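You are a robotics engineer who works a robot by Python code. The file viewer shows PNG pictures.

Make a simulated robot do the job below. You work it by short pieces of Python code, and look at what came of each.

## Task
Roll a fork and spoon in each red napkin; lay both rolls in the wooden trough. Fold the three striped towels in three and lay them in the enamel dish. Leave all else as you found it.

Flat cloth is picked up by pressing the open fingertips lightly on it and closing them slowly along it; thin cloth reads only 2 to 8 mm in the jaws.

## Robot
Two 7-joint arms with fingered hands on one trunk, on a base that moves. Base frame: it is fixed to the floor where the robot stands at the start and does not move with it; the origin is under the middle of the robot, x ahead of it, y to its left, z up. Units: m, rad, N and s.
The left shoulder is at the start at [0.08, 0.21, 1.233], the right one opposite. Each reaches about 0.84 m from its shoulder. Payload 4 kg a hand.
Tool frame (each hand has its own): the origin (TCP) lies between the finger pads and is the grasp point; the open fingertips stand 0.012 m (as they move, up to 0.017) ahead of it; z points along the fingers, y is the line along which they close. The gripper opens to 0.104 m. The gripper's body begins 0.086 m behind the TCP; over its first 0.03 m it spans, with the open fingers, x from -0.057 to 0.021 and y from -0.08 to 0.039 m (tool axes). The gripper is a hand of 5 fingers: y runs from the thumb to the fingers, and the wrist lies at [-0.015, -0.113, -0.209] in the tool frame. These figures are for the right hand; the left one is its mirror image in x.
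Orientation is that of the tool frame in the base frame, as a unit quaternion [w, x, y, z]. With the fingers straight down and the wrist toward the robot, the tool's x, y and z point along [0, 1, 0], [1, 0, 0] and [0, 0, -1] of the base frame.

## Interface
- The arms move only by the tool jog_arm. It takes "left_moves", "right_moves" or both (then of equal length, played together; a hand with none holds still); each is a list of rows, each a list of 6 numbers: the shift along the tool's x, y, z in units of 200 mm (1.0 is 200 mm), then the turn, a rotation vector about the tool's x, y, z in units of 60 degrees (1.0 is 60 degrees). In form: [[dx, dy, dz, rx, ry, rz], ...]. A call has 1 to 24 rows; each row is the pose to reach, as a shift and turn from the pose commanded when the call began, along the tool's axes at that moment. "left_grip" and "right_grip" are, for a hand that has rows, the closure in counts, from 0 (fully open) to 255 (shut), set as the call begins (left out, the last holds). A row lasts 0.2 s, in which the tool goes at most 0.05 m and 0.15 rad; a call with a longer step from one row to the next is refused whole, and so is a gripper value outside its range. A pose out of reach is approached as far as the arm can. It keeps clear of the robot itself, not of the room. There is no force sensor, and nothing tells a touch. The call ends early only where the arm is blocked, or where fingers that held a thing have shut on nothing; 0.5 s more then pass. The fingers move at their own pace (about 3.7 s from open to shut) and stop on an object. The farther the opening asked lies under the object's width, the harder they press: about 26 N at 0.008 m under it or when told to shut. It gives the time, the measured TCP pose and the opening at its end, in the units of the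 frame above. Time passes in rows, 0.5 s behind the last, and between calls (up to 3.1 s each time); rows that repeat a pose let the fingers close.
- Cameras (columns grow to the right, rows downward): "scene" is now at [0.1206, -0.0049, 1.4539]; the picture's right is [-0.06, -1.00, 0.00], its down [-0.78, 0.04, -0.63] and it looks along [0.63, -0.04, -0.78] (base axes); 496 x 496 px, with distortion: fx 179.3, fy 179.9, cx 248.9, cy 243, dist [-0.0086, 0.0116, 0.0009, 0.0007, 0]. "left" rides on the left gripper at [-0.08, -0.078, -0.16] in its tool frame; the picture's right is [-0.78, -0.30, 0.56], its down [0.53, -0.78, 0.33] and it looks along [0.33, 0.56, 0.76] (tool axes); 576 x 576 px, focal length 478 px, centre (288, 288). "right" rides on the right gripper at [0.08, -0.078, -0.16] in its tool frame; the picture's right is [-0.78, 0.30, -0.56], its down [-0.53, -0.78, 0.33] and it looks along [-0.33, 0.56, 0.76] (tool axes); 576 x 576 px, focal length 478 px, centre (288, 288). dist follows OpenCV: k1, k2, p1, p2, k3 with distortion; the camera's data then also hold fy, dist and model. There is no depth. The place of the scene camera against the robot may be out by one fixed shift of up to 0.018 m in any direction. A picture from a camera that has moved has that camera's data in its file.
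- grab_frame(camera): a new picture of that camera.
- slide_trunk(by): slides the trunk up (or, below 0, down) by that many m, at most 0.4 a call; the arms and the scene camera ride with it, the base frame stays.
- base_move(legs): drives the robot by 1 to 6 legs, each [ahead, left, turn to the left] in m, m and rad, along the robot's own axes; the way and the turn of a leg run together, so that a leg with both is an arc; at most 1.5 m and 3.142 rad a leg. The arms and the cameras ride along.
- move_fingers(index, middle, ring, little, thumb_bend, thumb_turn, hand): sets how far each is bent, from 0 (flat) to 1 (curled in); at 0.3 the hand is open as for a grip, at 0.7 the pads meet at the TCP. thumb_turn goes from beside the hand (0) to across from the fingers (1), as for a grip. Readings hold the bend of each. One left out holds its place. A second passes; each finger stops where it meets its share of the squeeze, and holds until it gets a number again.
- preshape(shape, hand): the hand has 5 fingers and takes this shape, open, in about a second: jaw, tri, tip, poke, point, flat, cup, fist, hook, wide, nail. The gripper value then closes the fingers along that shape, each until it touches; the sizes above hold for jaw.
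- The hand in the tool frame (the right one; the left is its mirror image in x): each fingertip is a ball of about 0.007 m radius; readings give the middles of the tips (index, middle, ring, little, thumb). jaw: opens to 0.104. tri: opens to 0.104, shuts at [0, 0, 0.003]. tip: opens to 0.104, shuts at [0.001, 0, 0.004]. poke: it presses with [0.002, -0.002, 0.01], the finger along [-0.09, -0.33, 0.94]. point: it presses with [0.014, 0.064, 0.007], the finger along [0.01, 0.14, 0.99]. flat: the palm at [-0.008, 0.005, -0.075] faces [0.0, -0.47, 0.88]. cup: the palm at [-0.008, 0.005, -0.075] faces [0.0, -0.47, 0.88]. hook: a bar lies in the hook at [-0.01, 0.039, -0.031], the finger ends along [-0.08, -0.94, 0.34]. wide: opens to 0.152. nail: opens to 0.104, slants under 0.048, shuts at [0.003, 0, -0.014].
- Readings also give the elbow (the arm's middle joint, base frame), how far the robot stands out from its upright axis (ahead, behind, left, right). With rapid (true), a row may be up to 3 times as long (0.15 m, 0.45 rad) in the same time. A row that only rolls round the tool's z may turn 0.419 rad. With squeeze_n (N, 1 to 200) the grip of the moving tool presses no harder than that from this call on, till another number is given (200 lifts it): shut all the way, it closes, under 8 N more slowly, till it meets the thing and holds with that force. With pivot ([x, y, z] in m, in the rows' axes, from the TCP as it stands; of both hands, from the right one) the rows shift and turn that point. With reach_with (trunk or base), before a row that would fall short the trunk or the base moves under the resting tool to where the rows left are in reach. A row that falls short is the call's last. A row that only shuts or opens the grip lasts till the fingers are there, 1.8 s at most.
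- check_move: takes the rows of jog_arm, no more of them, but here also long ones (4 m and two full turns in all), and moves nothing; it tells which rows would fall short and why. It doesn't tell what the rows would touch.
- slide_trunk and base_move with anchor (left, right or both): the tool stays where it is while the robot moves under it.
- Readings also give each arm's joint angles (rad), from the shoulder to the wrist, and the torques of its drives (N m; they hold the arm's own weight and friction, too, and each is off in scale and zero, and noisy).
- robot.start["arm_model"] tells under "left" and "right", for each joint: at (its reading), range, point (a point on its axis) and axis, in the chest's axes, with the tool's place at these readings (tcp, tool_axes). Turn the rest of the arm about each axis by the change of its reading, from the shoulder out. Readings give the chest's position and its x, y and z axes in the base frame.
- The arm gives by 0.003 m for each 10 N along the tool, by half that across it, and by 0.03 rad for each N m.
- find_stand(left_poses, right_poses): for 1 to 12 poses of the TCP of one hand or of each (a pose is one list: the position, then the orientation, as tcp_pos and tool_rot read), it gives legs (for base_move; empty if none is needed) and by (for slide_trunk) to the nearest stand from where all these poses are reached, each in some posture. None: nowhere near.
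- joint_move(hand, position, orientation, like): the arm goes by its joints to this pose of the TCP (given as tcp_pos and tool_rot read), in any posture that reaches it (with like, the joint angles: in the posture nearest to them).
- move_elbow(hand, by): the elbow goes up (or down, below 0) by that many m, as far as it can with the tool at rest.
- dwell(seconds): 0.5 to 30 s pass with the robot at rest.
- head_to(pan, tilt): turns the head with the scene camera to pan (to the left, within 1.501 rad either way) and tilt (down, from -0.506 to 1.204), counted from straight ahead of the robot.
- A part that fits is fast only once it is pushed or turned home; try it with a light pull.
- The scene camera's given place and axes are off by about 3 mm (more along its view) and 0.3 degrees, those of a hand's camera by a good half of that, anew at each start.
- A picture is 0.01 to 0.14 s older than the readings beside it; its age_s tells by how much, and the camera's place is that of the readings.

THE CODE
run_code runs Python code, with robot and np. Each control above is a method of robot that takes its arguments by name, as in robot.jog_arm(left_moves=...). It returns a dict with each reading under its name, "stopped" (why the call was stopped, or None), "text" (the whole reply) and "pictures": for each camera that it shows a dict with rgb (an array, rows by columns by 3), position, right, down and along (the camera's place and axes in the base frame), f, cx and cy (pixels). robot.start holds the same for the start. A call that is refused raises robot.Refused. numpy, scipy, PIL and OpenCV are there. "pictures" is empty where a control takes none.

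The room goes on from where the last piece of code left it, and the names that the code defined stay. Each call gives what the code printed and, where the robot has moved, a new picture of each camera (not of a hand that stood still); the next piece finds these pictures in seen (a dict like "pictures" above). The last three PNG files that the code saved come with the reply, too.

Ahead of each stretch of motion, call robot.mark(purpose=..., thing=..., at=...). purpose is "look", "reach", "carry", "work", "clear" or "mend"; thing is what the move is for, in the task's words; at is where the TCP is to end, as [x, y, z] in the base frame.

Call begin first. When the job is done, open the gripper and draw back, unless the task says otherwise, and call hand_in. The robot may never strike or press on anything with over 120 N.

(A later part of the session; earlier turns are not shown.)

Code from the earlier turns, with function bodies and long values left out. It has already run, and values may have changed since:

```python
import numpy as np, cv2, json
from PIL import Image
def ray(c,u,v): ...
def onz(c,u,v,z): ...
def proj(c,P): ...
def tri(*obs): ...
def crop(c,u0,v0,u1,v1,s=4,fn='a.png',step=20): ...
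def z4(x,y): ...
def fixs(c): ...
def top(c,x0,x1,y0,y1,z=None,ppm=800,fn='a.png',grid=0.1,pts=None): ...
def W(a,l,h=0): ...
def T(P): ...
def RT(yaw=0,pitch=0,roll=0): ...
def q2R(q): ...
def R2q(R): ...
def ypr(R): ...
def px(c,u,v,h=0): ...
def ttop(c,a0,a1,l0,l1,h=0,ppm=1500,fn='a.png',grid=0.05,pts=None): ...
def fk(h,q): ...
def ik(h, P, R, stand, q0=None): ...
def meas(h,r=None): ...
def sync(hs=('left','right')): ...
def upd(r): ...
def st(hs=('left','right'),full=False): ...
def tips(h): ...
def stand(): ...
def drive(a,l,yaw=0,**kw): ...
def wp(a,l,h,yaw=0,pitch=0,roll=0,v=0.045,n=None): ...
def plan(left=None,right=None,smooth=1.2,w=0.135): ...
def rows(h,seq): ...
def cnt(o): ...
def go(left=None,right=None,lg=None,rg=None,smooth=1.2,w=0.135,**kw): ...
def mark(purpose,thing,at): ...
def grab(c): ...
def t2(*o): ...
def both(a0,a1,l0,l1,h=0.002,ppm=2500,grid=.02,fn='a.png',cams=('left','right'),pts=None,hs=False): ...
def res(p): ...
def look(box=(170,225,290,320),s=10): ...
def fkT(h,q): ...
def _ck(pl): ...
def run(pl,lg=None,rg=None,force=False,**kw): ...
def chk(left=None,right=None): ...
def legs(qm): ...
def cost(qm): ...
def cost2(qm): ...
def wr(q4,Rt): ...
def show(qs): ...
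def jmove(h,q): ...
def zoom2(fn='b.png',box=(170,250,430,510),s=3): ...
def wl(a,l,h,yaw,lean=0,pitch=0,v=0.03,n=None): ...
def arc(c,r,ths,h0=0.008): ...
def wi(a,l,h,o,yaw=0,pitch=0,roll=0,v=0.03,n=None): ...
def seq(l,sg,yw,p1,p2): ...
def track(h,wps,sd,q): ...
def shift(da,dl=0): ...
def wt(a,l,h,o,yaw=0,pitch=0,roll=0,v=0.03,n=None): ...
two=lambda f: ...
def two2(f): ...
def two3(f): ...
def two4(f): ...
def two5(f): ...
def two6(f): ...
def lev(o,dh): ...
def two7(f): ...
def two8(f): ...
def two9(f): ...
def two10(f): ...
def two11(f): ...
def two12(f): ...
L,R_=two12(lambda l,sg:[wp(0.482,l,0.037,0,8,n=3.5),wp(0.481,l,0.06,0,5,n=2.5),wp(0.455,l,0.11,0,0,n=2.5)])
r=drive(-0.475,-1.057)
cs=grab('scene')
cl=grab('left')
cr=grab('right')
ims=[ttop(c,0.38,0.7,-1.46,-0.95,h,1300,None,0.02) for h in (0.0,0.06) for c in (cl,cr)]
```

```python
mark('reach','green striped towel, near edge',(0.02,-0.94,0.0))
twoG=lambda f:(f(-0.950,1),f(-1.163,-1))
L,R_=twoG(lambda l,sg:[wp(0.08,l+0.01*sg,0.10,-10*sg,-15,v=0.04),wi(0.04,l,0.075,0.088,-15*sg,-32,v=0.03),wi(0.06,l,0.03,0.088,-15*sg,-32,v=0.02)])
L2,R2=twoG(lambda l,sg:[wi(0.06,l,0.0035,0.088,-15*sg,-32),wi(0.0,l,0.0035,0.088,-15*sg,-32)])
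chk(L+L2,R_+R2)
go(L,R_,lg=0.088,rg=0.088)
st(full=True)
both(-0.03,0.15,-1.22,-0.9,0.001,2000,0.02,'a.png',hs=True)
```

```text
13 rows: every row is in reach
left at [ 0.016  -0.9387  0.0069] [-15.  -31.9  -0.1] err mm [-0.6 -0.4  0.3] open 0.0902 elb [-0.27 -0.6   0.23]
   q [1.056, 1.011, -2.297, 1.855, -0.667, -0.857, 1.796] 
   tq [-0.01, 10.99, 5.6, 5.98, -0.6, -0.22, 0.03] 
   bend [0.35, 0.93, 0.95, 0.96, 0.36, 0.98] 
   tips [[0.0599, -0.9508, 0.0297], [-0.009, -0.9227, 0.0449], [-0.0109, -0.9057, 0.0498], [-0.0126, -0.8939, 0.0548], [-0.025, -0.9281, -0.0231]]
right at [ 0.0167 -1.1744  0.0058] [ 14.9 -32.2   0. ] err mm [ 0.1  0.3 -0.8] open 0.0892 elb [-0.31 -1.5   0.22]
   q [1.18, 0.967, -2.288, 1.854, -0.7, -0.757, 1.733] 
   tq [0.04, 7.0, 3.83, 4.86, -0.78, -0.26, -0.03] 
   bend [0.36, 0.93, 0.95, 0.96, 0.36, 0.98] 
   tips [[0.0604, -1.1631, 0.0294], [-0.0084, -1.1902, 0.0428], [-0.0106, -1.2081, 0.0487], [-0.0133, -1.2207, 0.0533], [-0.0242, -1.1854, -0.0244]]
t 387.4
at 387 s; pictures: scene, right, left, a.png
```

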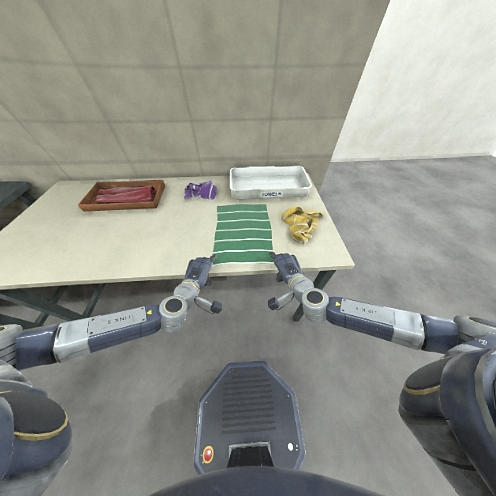

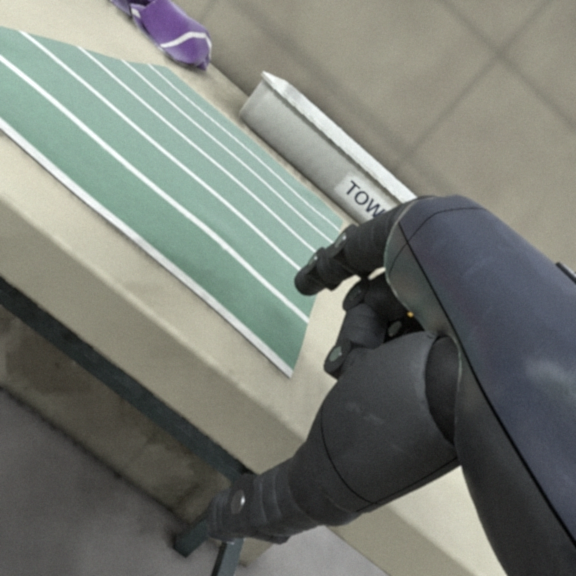

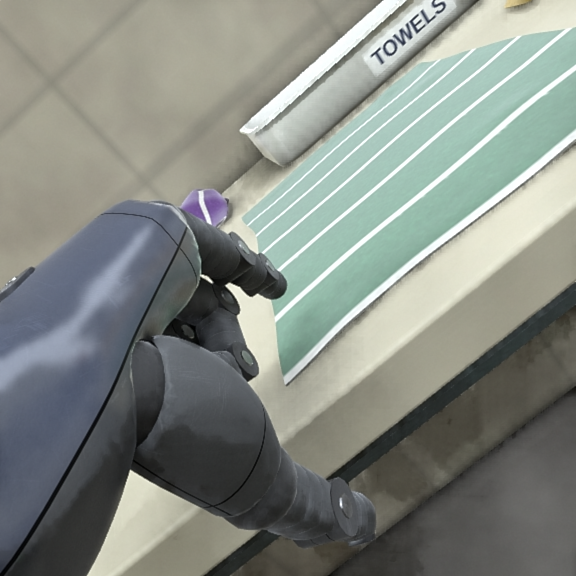

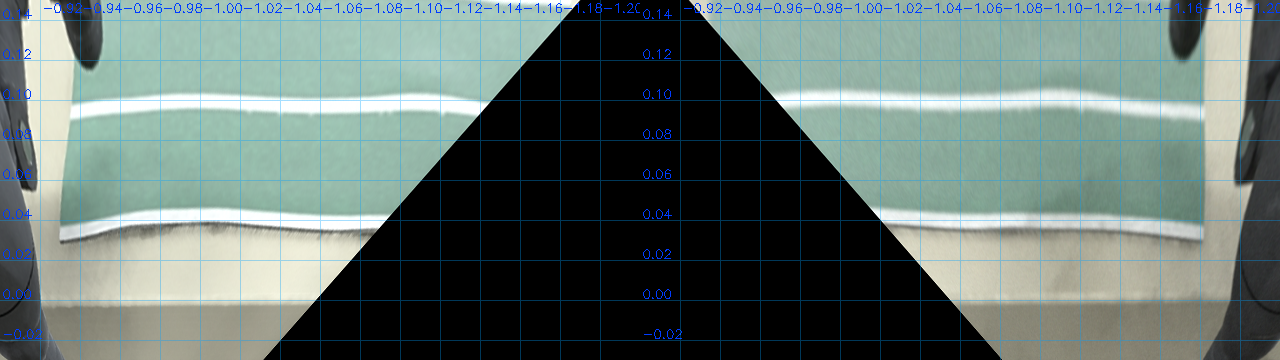

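```python
mark('work','green striped towel, slide edge over table edge',(-0.037,-0.94,-0.02))
twoG=lambda f:(f(-0.950,1),f(-1.162,-1))
L,R_=twoG(lambda l,sg:[wi(0.063,l,0.014,0.089,-15*sg,-32,v=0.015),wi(0.063,l,0.0035,0.089,-15*sg,-32,v=0.007),wi(0.063,l,0.0035,0.089,-15*sg,-32,n=1),wi(0.006,l,0.0035,0.089,-15*sg,-32,v=0.012)])
go(L,R_,smooth=0.6)
st();print(tips('left')[[0,4]],tips('right')[[0,4]])
cs=grab('scene');cl=grab('left');cr=grab('right')
crop(cl,180,180,420,420,3,'b.png',20)
crop(cr,160,180,400,420,3,'c.png',20)
ttop(cs,-0.08,0.42,-1.3,-0.85,0.0,1400,'a.png',0.05)
```

```text
left at [-0.0386 -0.9386 -0.0188] [-14.9 -32.3  -0.1] err mm [-0.7 -0.3  1.3] open 0.0905 elb [-0.3  -0.6   0.21]
right at [-0.0373 -1.1732 -0.0189] [ 14.8 -32.5  -0. ] err mm [0.6 0.6 1.2] open 0.0875 elb [-0.34 -1.5   0.21]
t 389.7
[[ 0.0065 -0.9504  0.0056]
 [-0.0794 -0.928  -0.0491]] [[ 0.006  -1.1617  0.0059]
 [-0.078  -1.1842 -0.0493]]
at 390 s; pictures: scene, right, left, b.png, c.png, a.png
```

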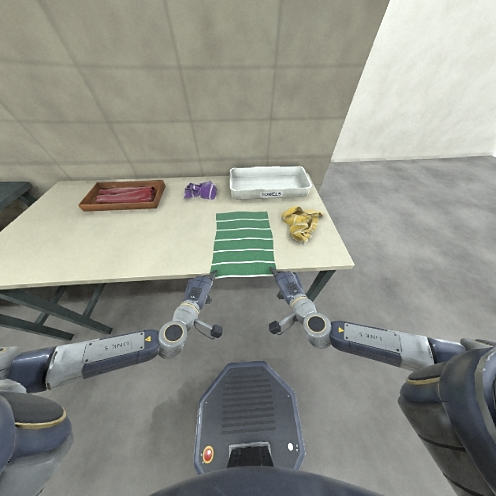

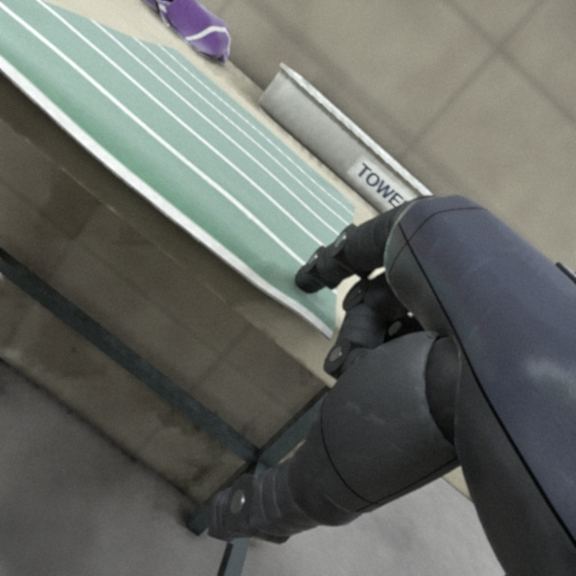

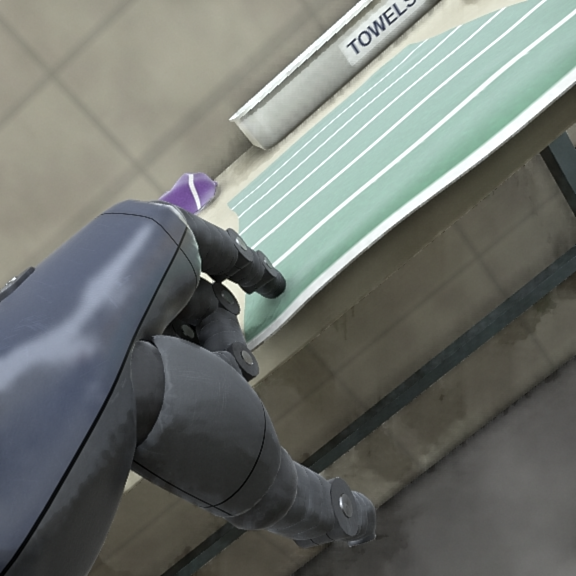

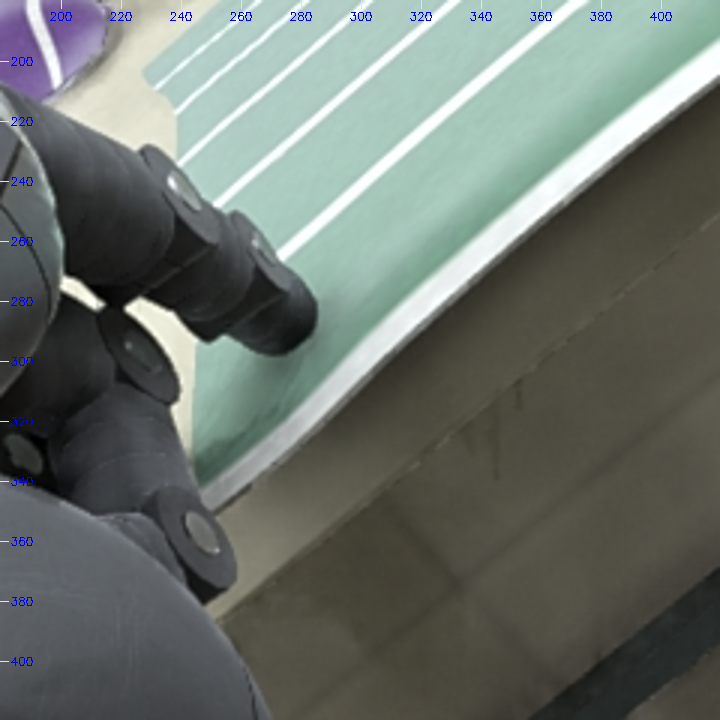

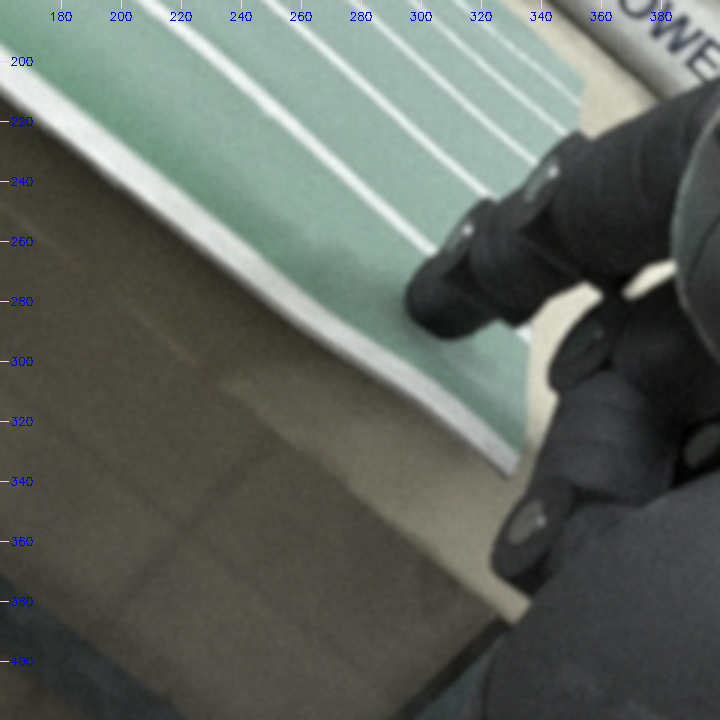

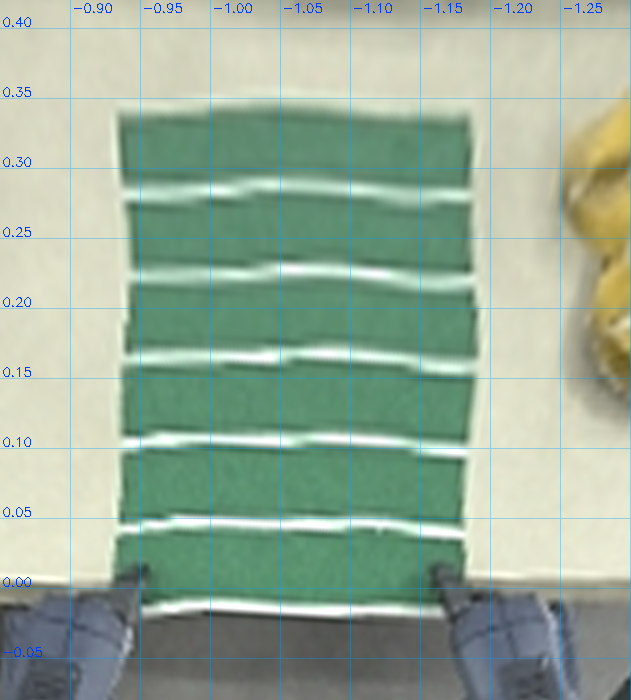

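```python
mark('reach','green striped towel, near edge',(-0.006,-0.947,0.009))
twoG=lambda f:(f(-0.946,1),f(-1.166,-1))
P=-40
L,R_=twoG(lambda l,sg:[wi(0.008,l-0.004*sg,0.018,0.083,-15*sg,-33,n=1.5),wt(-0.032,l+0.003*sg,-0.031,0.066,-15*sg,P,n=3),wt(-0.012,l,-0.026,0.06,-15*sg,P,n=2),wt(-0.011,l,-0.012,0.06,-15*sg,P,n=1.5)])
go(L,R_,lg=0.06,rg=0.06,smooth=0.7)
L,R_=twoG(lambda l,sg:[wt(-0.010,l,0.0,0.044,-15*sg,P,n=3),wt(-0.008,l,0.004,0.028,-15*sg,P,n=3),wt(-0.008,l,0.004,0.0,-15*sg,P,n=5),wt(-0.008,l,0.004,0.0,-15*sg,P,n=2)])
go(L,R_,lg=0,rg=0,smooth=0.7,squeeze_n=10)
st();print(tips('left')[[0,4]],tips('right')[[0,4]])
cl=grab('left');cr=grab('right')
crop(cl,200,300,440,500,3,'b.png',20)
crop(cr,136,300,376,500,3,'c.png',20)
# reach for the drape
S=np.array([-0.17,-1.22,1.233,0])
for (a,h,p) in [(0.61,0.36,-40),(0.61,0.36,-20),(0.493,0.25,0),(0.493,0.25,15),(0.61,0.125,-25),(0.61,0.125,-40),(0.505,0.02,0)]:
    w_=wp(a,-1.11,h,-10,p);print(a,h,p,ik('left',w_['p'],w_['R'],S,[0.2,1.25,-1.6,0.7,1.0,-0.7,0.6]))
```

```text
left at [-0.005  -0.9474  0.0105] [-15.1 -39.7   0. ] err mm [ 0.  -0.6  0. ] open 0.0 elb [-0.3  -0.61  0.21]
right at [-0.0051 -1.1647  0.0098] [ 14.8 -40.    0.1] err mm [-0.   0.5 -0.7] open 0.0 elb [-0.34 -1.49  0.2 ]
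t 395.7
[[ 0.001  -0.9519  0.0101]
 [-0.0093 -0.9472  0.0017]] [[ 0.0004 -1.1618  0.0091]
 [-0.0097 -1.1661  0.0009]]
0.61 0.36 -40 (array([ 0.4308,  1.5719, -1.3182,  1.0804,  0.6422, -0.6433,  0.8106]), np.float64(8.590527882775067e-05))
0.61 0.36 -20 (array([ 0.2505,  1.75  , -1.3412,  0.7014,  1.2046, -0.9056,  0.3551]), np.float64(5.8993458039331625e-05))
0.493 0.25 0 (array([ 0.4223,  1.6528, -1.4069,  1.1187,  1.2428, -1.1983,  0.5619]), np.float64(3.6658064007103776e-05))
0.493 0.25 15 (array([ 0.2143,  1.6853, -1.3626,  0.7136,  1.3673, -1.4309,  0.3226]), np.float64(6.129155929934789e-05))
0.61 0.125 -25 (array([ 0.3264,  1.2945, -1.4933,  0.8335,  0.6325, -0.4832,  0.7877]), np.float64(0.00010188871976146592))
0.61 0.125 -40 (array([ 0.3148,  0.9404, -0.9963,  0.9301, -0.0678, -0.3365,  0.8424]), np.float64(0.00029710686181620157))
0.505 0.02 0 (array([ 0.3618,  1.2618, -1.6348,  0.9432,  0.9801, -0.7806,  0.6334]), np.float64(3.2309273429607134e-05))
at 396 s; pictures: scene, right, left, b.png, c.png
```

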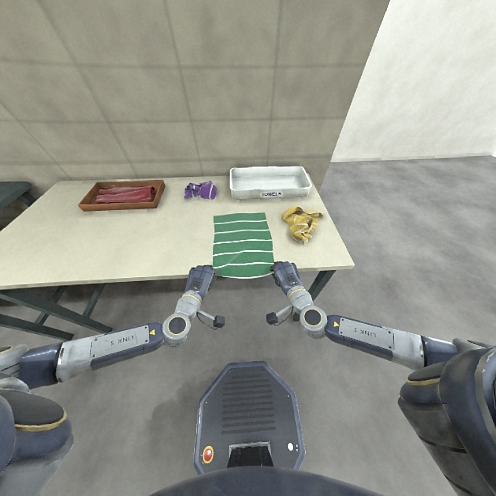

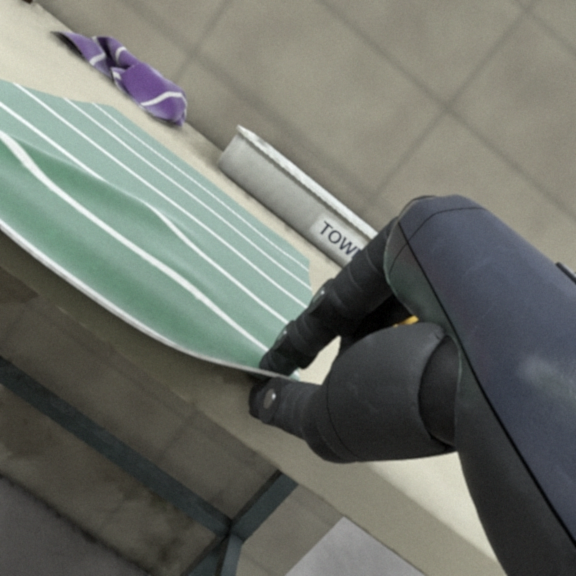

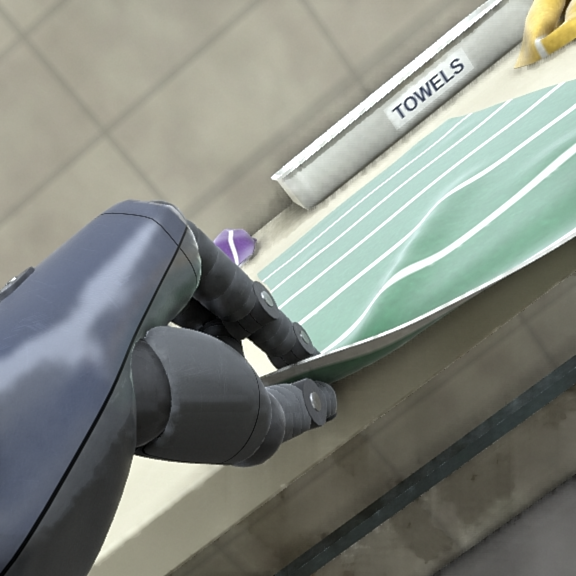

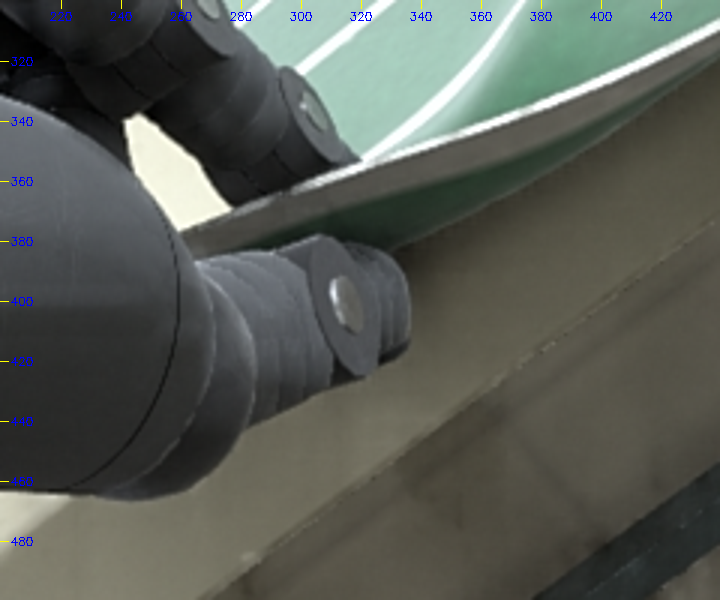

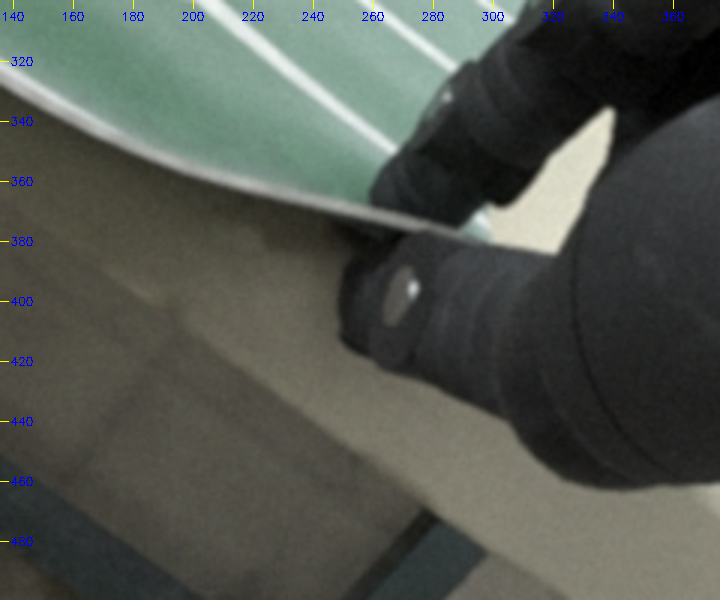

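```python
mark('carry','green striped towel',(0.17,-0.945,0.44))
twoG=lambda f:(f(-0.9455,1),f(-1.1665,-1))
L,R_=twoG(lambda l,sg:[wp(0.0,l-0.001*sg,0.035,-14*sg,-38,v=0.015),wp(0.06,l,0.14,-10*sg,-32,v=0.04),wp(0.15,l,0.30,-8*sg,-28,v=0.045),wp(0.18,l,0.44,-8*sg,-28,v=0.04)])
chk(L,R_)
go(L,R_)
st(full=True)
cs=grab('scene');crop(cs,170,100,330,260,6,'c.png',10)
Image.fromarray(np.hstack([grab('left')['rgb'],grab('right')['rgb']])).save('b.png')
```

```text
14 rows: every row is in reach
left at [ 0.1799 -0.9453  0.4403] [ -8.1 -28.2   0.2] err mm [-0.1  0.2  0.3] open 0.0 elb [-0.15 -0.66  0.45]
   q [0.576, 1.838, -1.147, 1.449, 0.99, -1.194, 0.813] 
   tq [0.35, 18.27, 7.8, -1.65, -0.61, 0.79, -0.06] 
   bend [0.68, 1.0, 1.0, 1.0, 0.7, 1.0] 
   tips [[0.1857, -0.9503, 0.4376], [0.1522, -0.9333, 0.4906], [0.1498, -0.915, 0.4958], [0.1483, -0.9042, 0.4999], [0.174, -0.9453, 0.4325]]
right at [ 0.1791 -1.1658  0.4402] [  7.9 -28.3  -0.1] err mm [-0.9  0.7  0.2] open 0.0 elb [-0.16 -1.44  0.45]
   q [0.616, 1.831, -1.138, 1.464, 1.004, -1.18, 0.794] 
   tq [0.63, 11.18, 4.68, -0.93, -0.95, 0.93, 0.05] 
   bend [0.68, 1.0, 1.0, 1.0, 0.7, 1.0] 
   tips [[0.1853, -1.1634, 0.439], [0.1502, -1.1786, 0.4898], [0.1477, -1.196, 0.4953], [0.1457, -1.208, 0.4988], [0.1727, -1.1669, 0.4325]]
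t 399.3
at 402 s; pictures: scene, right, left, c.png, b.png
```

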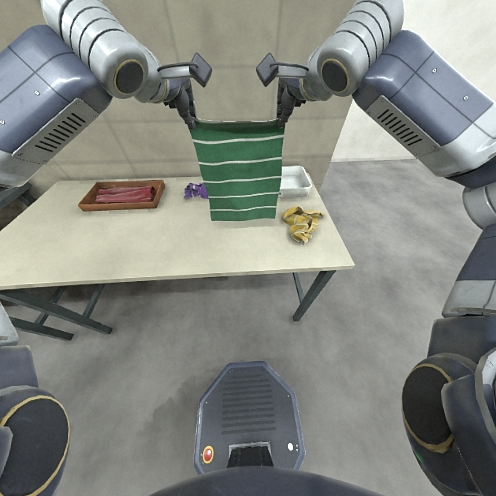

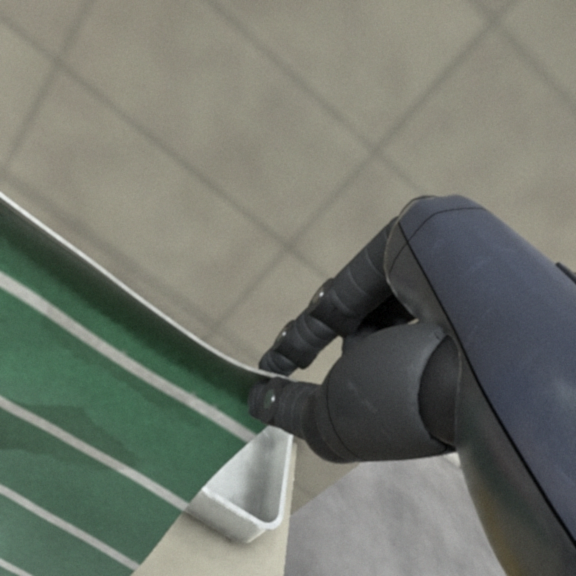

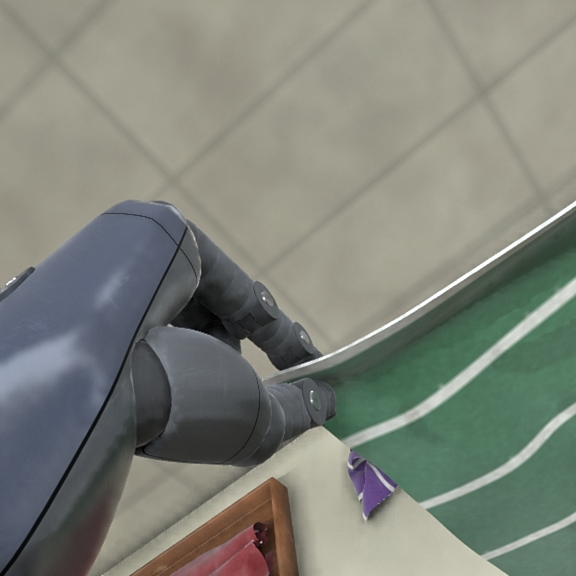

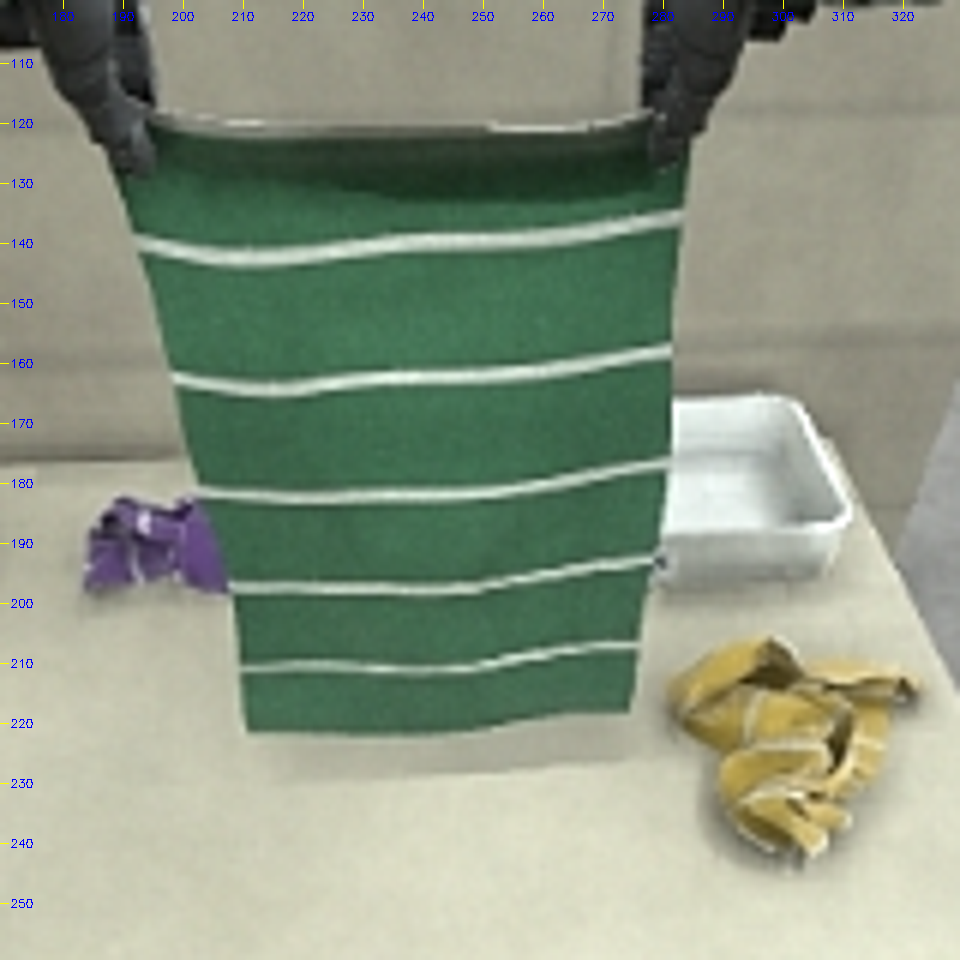

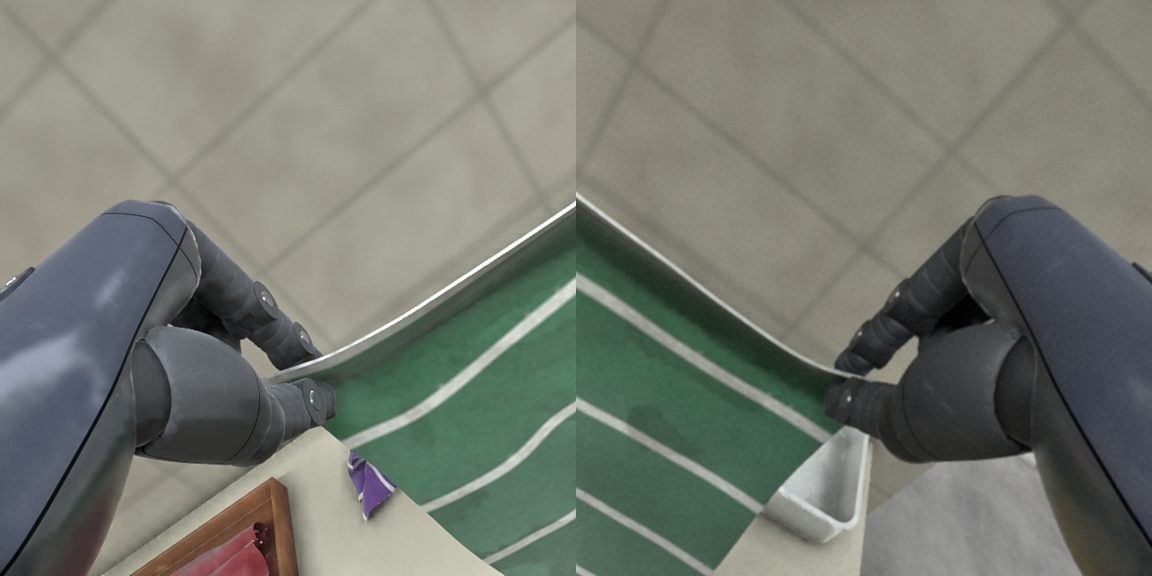

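```python
cl=grab('left');cr=grab('right')
for a_,b_ in zip([(349,443),(424,509),(485,556)],[(192.5,140),(198,162.5),(202.5,181.5)]): print('L',t2((cl,*a_),(cs,*b_)))
for a_,b_ in zip([(251,440),(186,508),(136,569)],[(283.3,135.3),(281.3,157.7),(281,176.5)]): print('R',t2((cr,*a_),(cs,*b_)))
for h in (0.08,0.09,0.1,0.11): print(h,px(cs,210.5,221.5,h),px(cs,274.3,218.3,h),px(cs,240,222,h))
```

```text
L (array([ 0.1834, -0.9382,  0.3942]), [0.0001, 0.0001])
L (array([ 0.1805, -0.9402,  0.3342]), [0.0001, 0.0001])
L (array([ 0.1838, -0.9414,  0.2701]), [0.0014, 0.0014])
R (array([ 0.1846, -1.1814,  0.3997]), [0.0004, 0.0004])
R (array([ 0.1843, -1.185 ,  0.3395]), [0.0002, 0.0002])
R (array([ 0.1816, -1.1919,  0.2801]), [0.0001, 0.0001])
0.08 [ 0.1968 -0.9331  0.08  ] [ 0.2003 -1.1952  0.08  ] [ 0.1868 -1.053   0.08  ]
0.09 [ 0.1864 -0.9355  0.09  ] [ 0.1898 -1.1926  0.09  ] [ 0.1767 -1.0531  0.09  ]
0.1 [ 0.176 -0.938  0.1  ] [ 0.1794 -1.1899  0.1   ] [ 0.1665 -1.0532  0.1   ]
0.11 [ 0.1657 -0.9404  0.11  ] [ 0.169  -1.1873  0.11  ] [ 0.1563 -1.0533  0.11  ]
at 402 s; pictures: none, as the robot has not moved
```

```python
mark('carry','green striped towel',(0.47,-1.105,0.44))
r=drive(-0.178,-1.212)
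print(r['stopped']);st()
cs=grab('scene');crop(cs,150,100,350,290,5,'c.png',10)
Image.fromarray(np.hstack([grab('left')['rgb'],grab('right')['rgb']])).save('b.png')
ttop(cs,0.1,0.72,-1.5,-0.95,0.06,1600,'a.png',0.02)
```

```text
stand [-0.1803 -1.2055  1.2281 -0.3438]
None
left at [ 0.466  -1.1095  0.4398] [ -8.4 -27.9   0. ] err mm [0. 0. 0.] open 0.0 elb [ 0.14 -0.83  0.43]
right at [ 0.4639 -1.33    0.4397] [  7.4 -28.4  -0. ] err mm [0. 0. 0.] open 0.0 elb [ 0.13 -1.6   0.42]
t 405.9
at 408 s; pictures: scene, right, left, c.png, b.png, a.png
```

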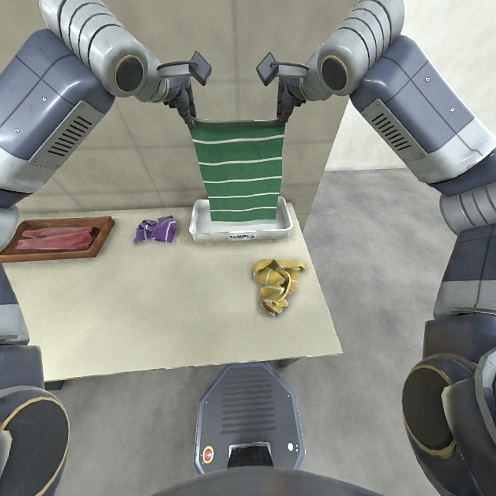

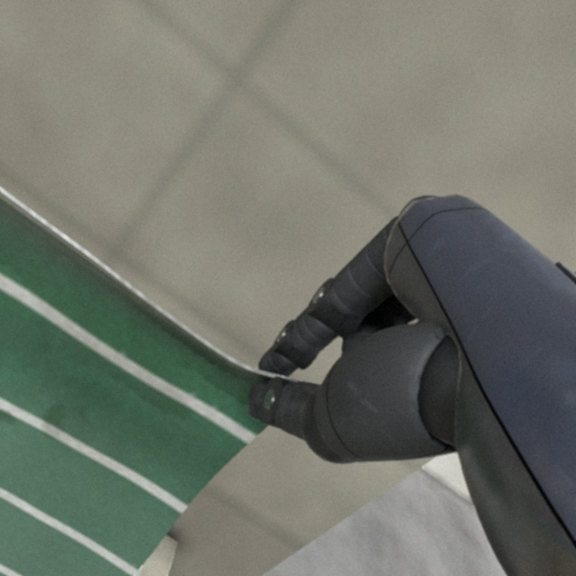

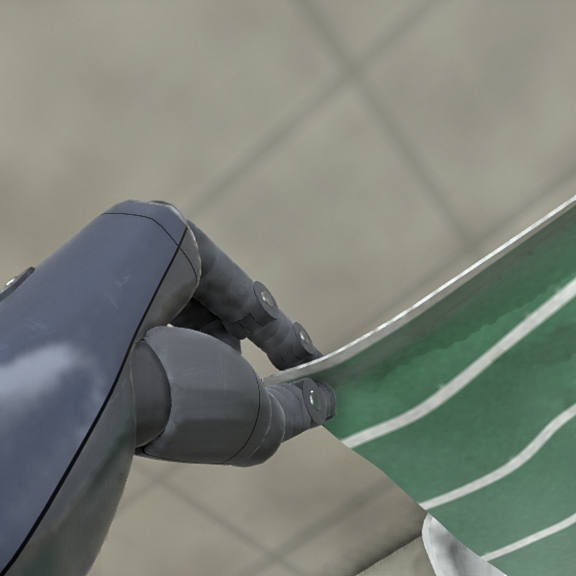

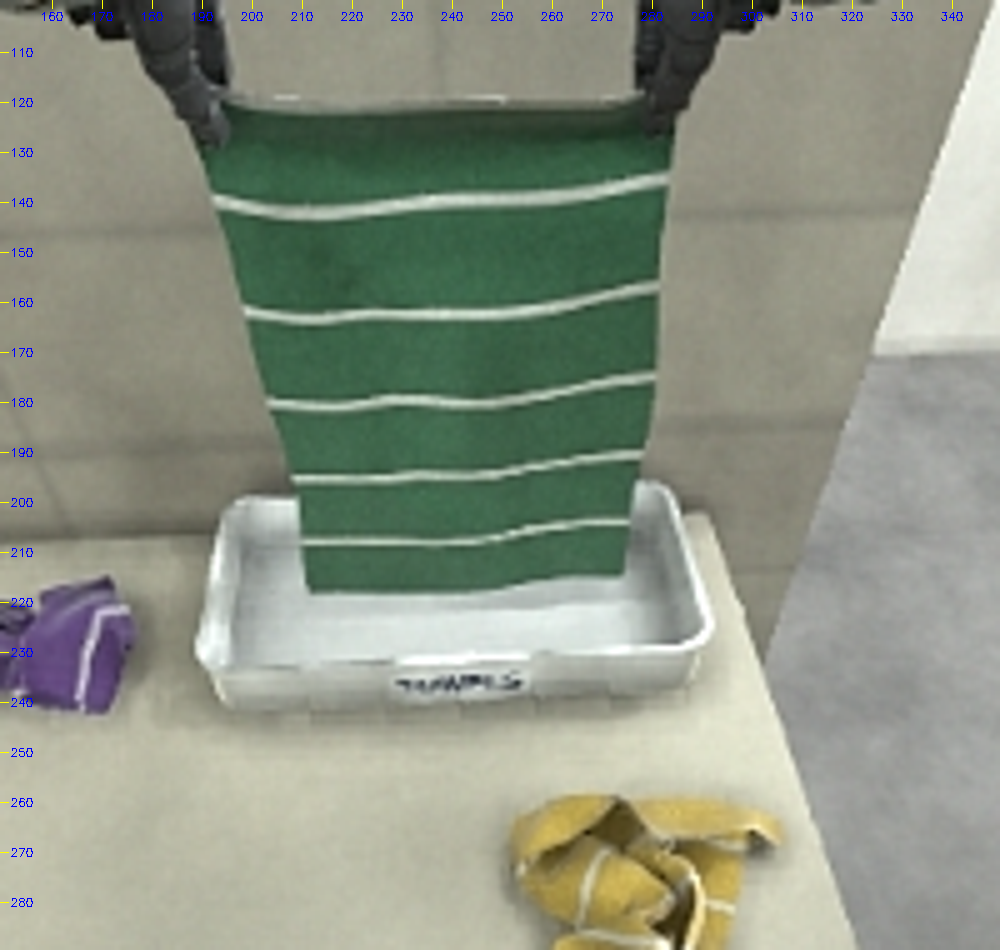

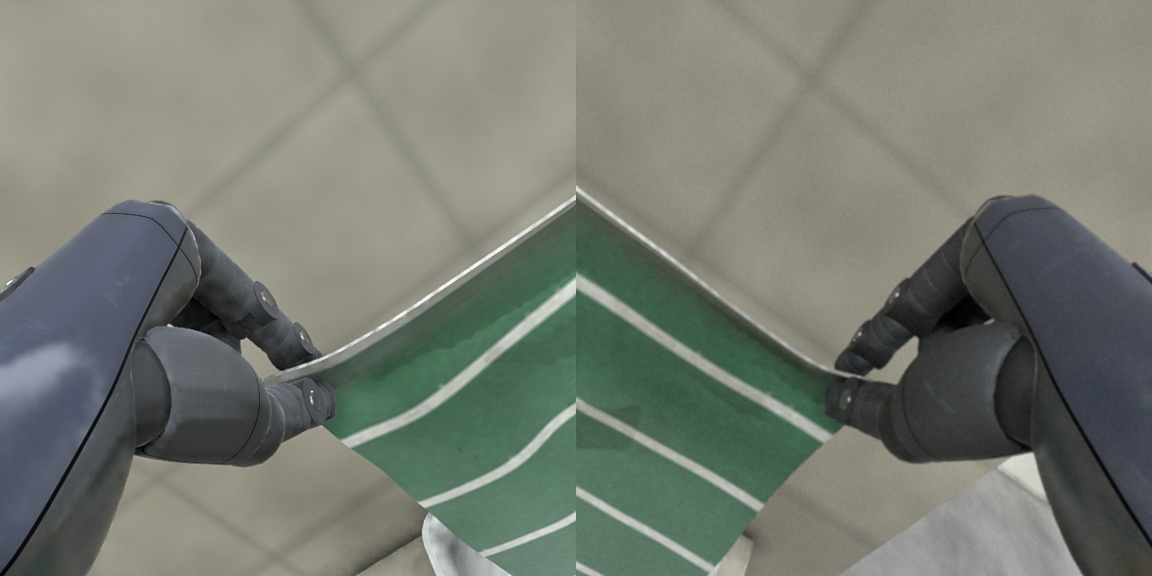

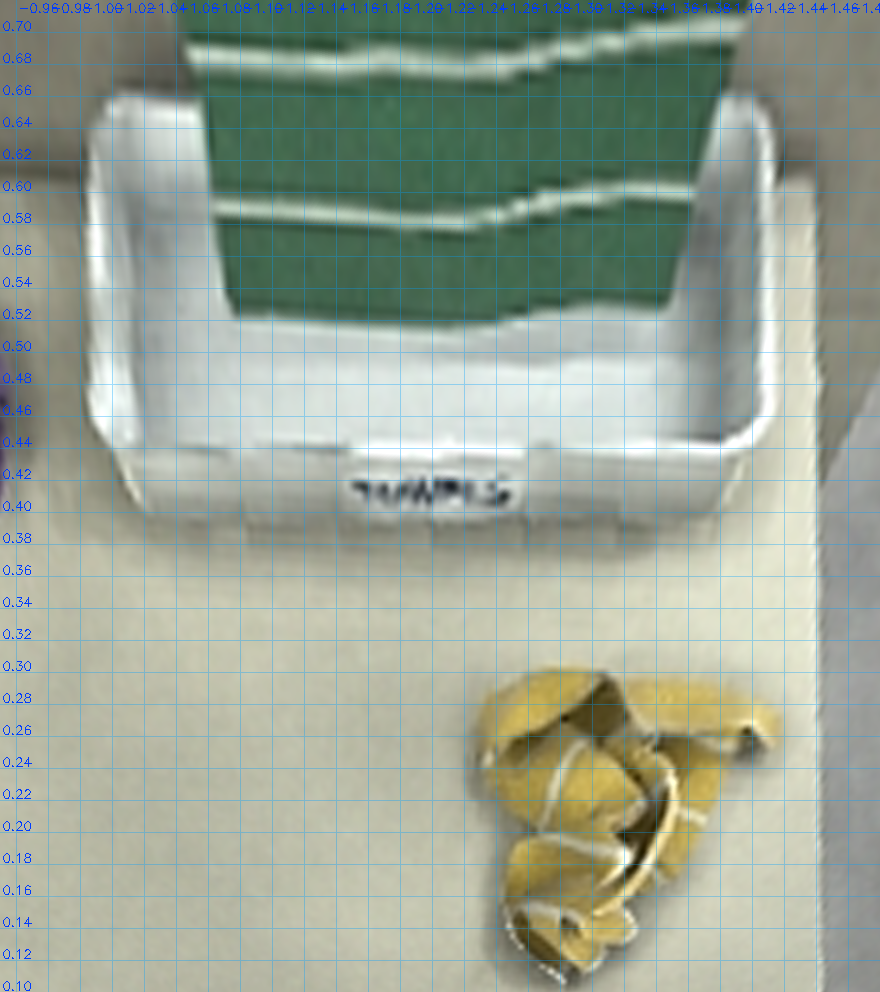

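```python
mark('work','green striped towel, fold in three in the dish',(0.49,-1.107,0.245))
twoD=lambda f:(f(-1.1065,1),f(-1.3275,-1))
L,R_=twoD(lambda l,sg:[wp(0.55,l,0.42,-8*sg,-28,v=0.025),wp(0.603,l,0.375,-8*sg,-28,v=0.018),wp(0.603,l,0.346,-8*sg,-28,v=0.01),wp(0.580,l,0.336,-8*sg,-26,v=0.01),wp(0.490,l,0.245,-8*sg,-12,v=0.018)])
L2,R2=twoD(lambda l,sg:[wp(0.605,l,0.124,-8*sg,-22),wp(0.505,l,0.022,-8*sg,-5)])
chk(L+L2,R_+R2)
go(L,R_)
st()
cs=grab('scene');crop(cs,180,150,310,250,8,'c.png',5)
Image.fromarray(np.hstack([grab('left')['rgb'],grab('right')['rgb']])).save('b.png')
```

```text
28 rows: every row is in reach
left at [ 0.4897 -1.1061  0.2447] [ -7.7 -12.1   0. ] err mm [-0.3  0.4 -0.3] open 0.0 elb [ 0.15 -0.85  0.34]
right at [ 0.4898 -1.3272  0.2446] [  8.3 -12.   -0. ] err mm [-0.2  0.3 -0.4] open 0.0 elb [ 0.14 -1.58  0.34]
t 414.0
at 415 s; pictures: scene, right, left, c.png, b.png
```

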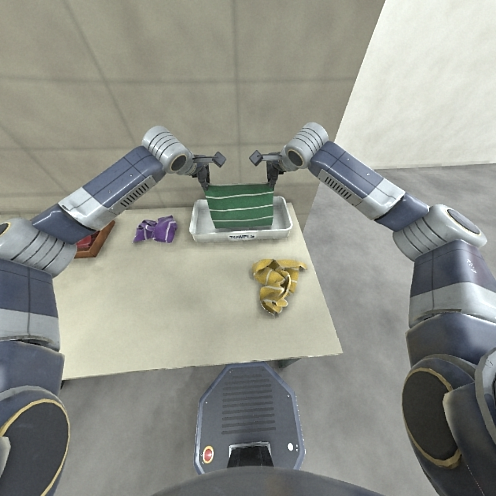

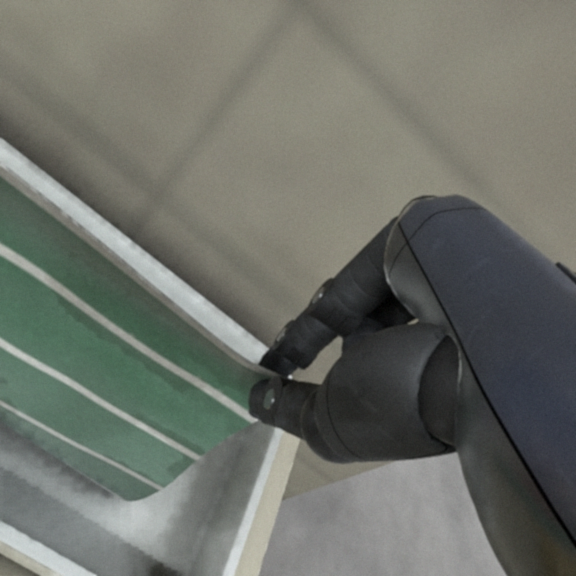

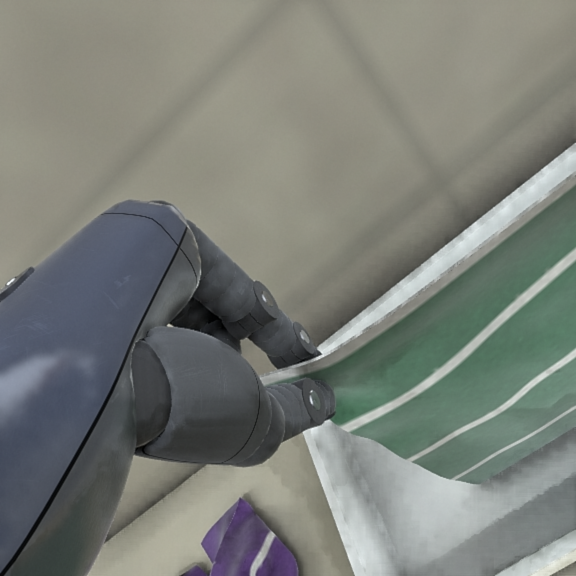

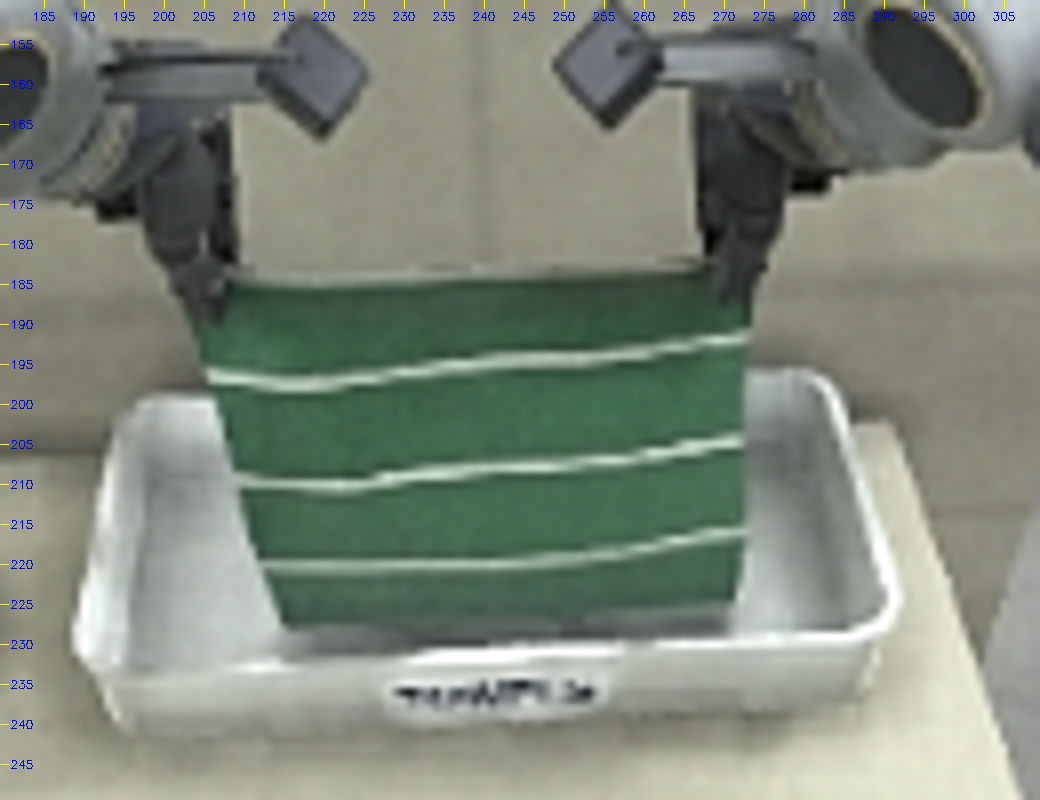

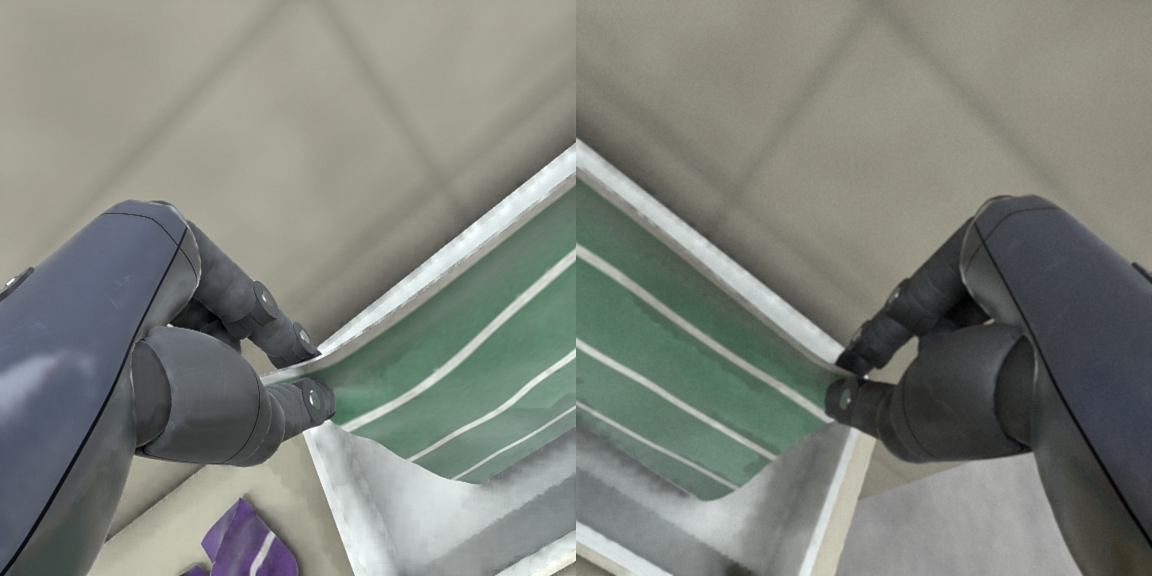

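```python
cl=grab('left');cr=grab('right')
print(t2((cl,455,478),(cs,212,220)),t2((cr,160,487),(cs,272.5,216)))
mark('work','green striped towel, fold in three in the dish',(0.603,-1.107,0.124))
L,R_=twoD(lambda l,sg:[wp(0.495,l,0.232,-8*sg,-12,v=0.008),wp(0.604,l,0.124,-8*sg,-22,v=0.018)])
go(L,R_)
st()
cs=grab('scene');crop(cs,180,170,310,250,8,'c.png',5)
both(0.44,0.66,-1.39,-1.05,0.008,1900,0.02,'a.png',hs=True)
```

```text
(array([ 0.4894, -1.1041,  0.0814]), [0.0012, 0.0012]) (array([ 0.4963, -1.3529,  0.0821]), [0.0001, 0.0001])
left at [ 0.6044 -1.1068  0.1238] [ -8.1 -22.2  -0. ] err mm [ 0.4 -0.3 -0.2] open 0.0 elb [ 0.17 -0.9   0.28]
right at [ 0.604  -1.3272  0.1236] [  8.2 -22.   -0.1] err mm [ 0.   0.3 -0.4] open 0.0 elb [ 0.16 -1.52  0.28]
t 417.4
at 418 s; pictures: scene, right, left, c.png, a.png
```

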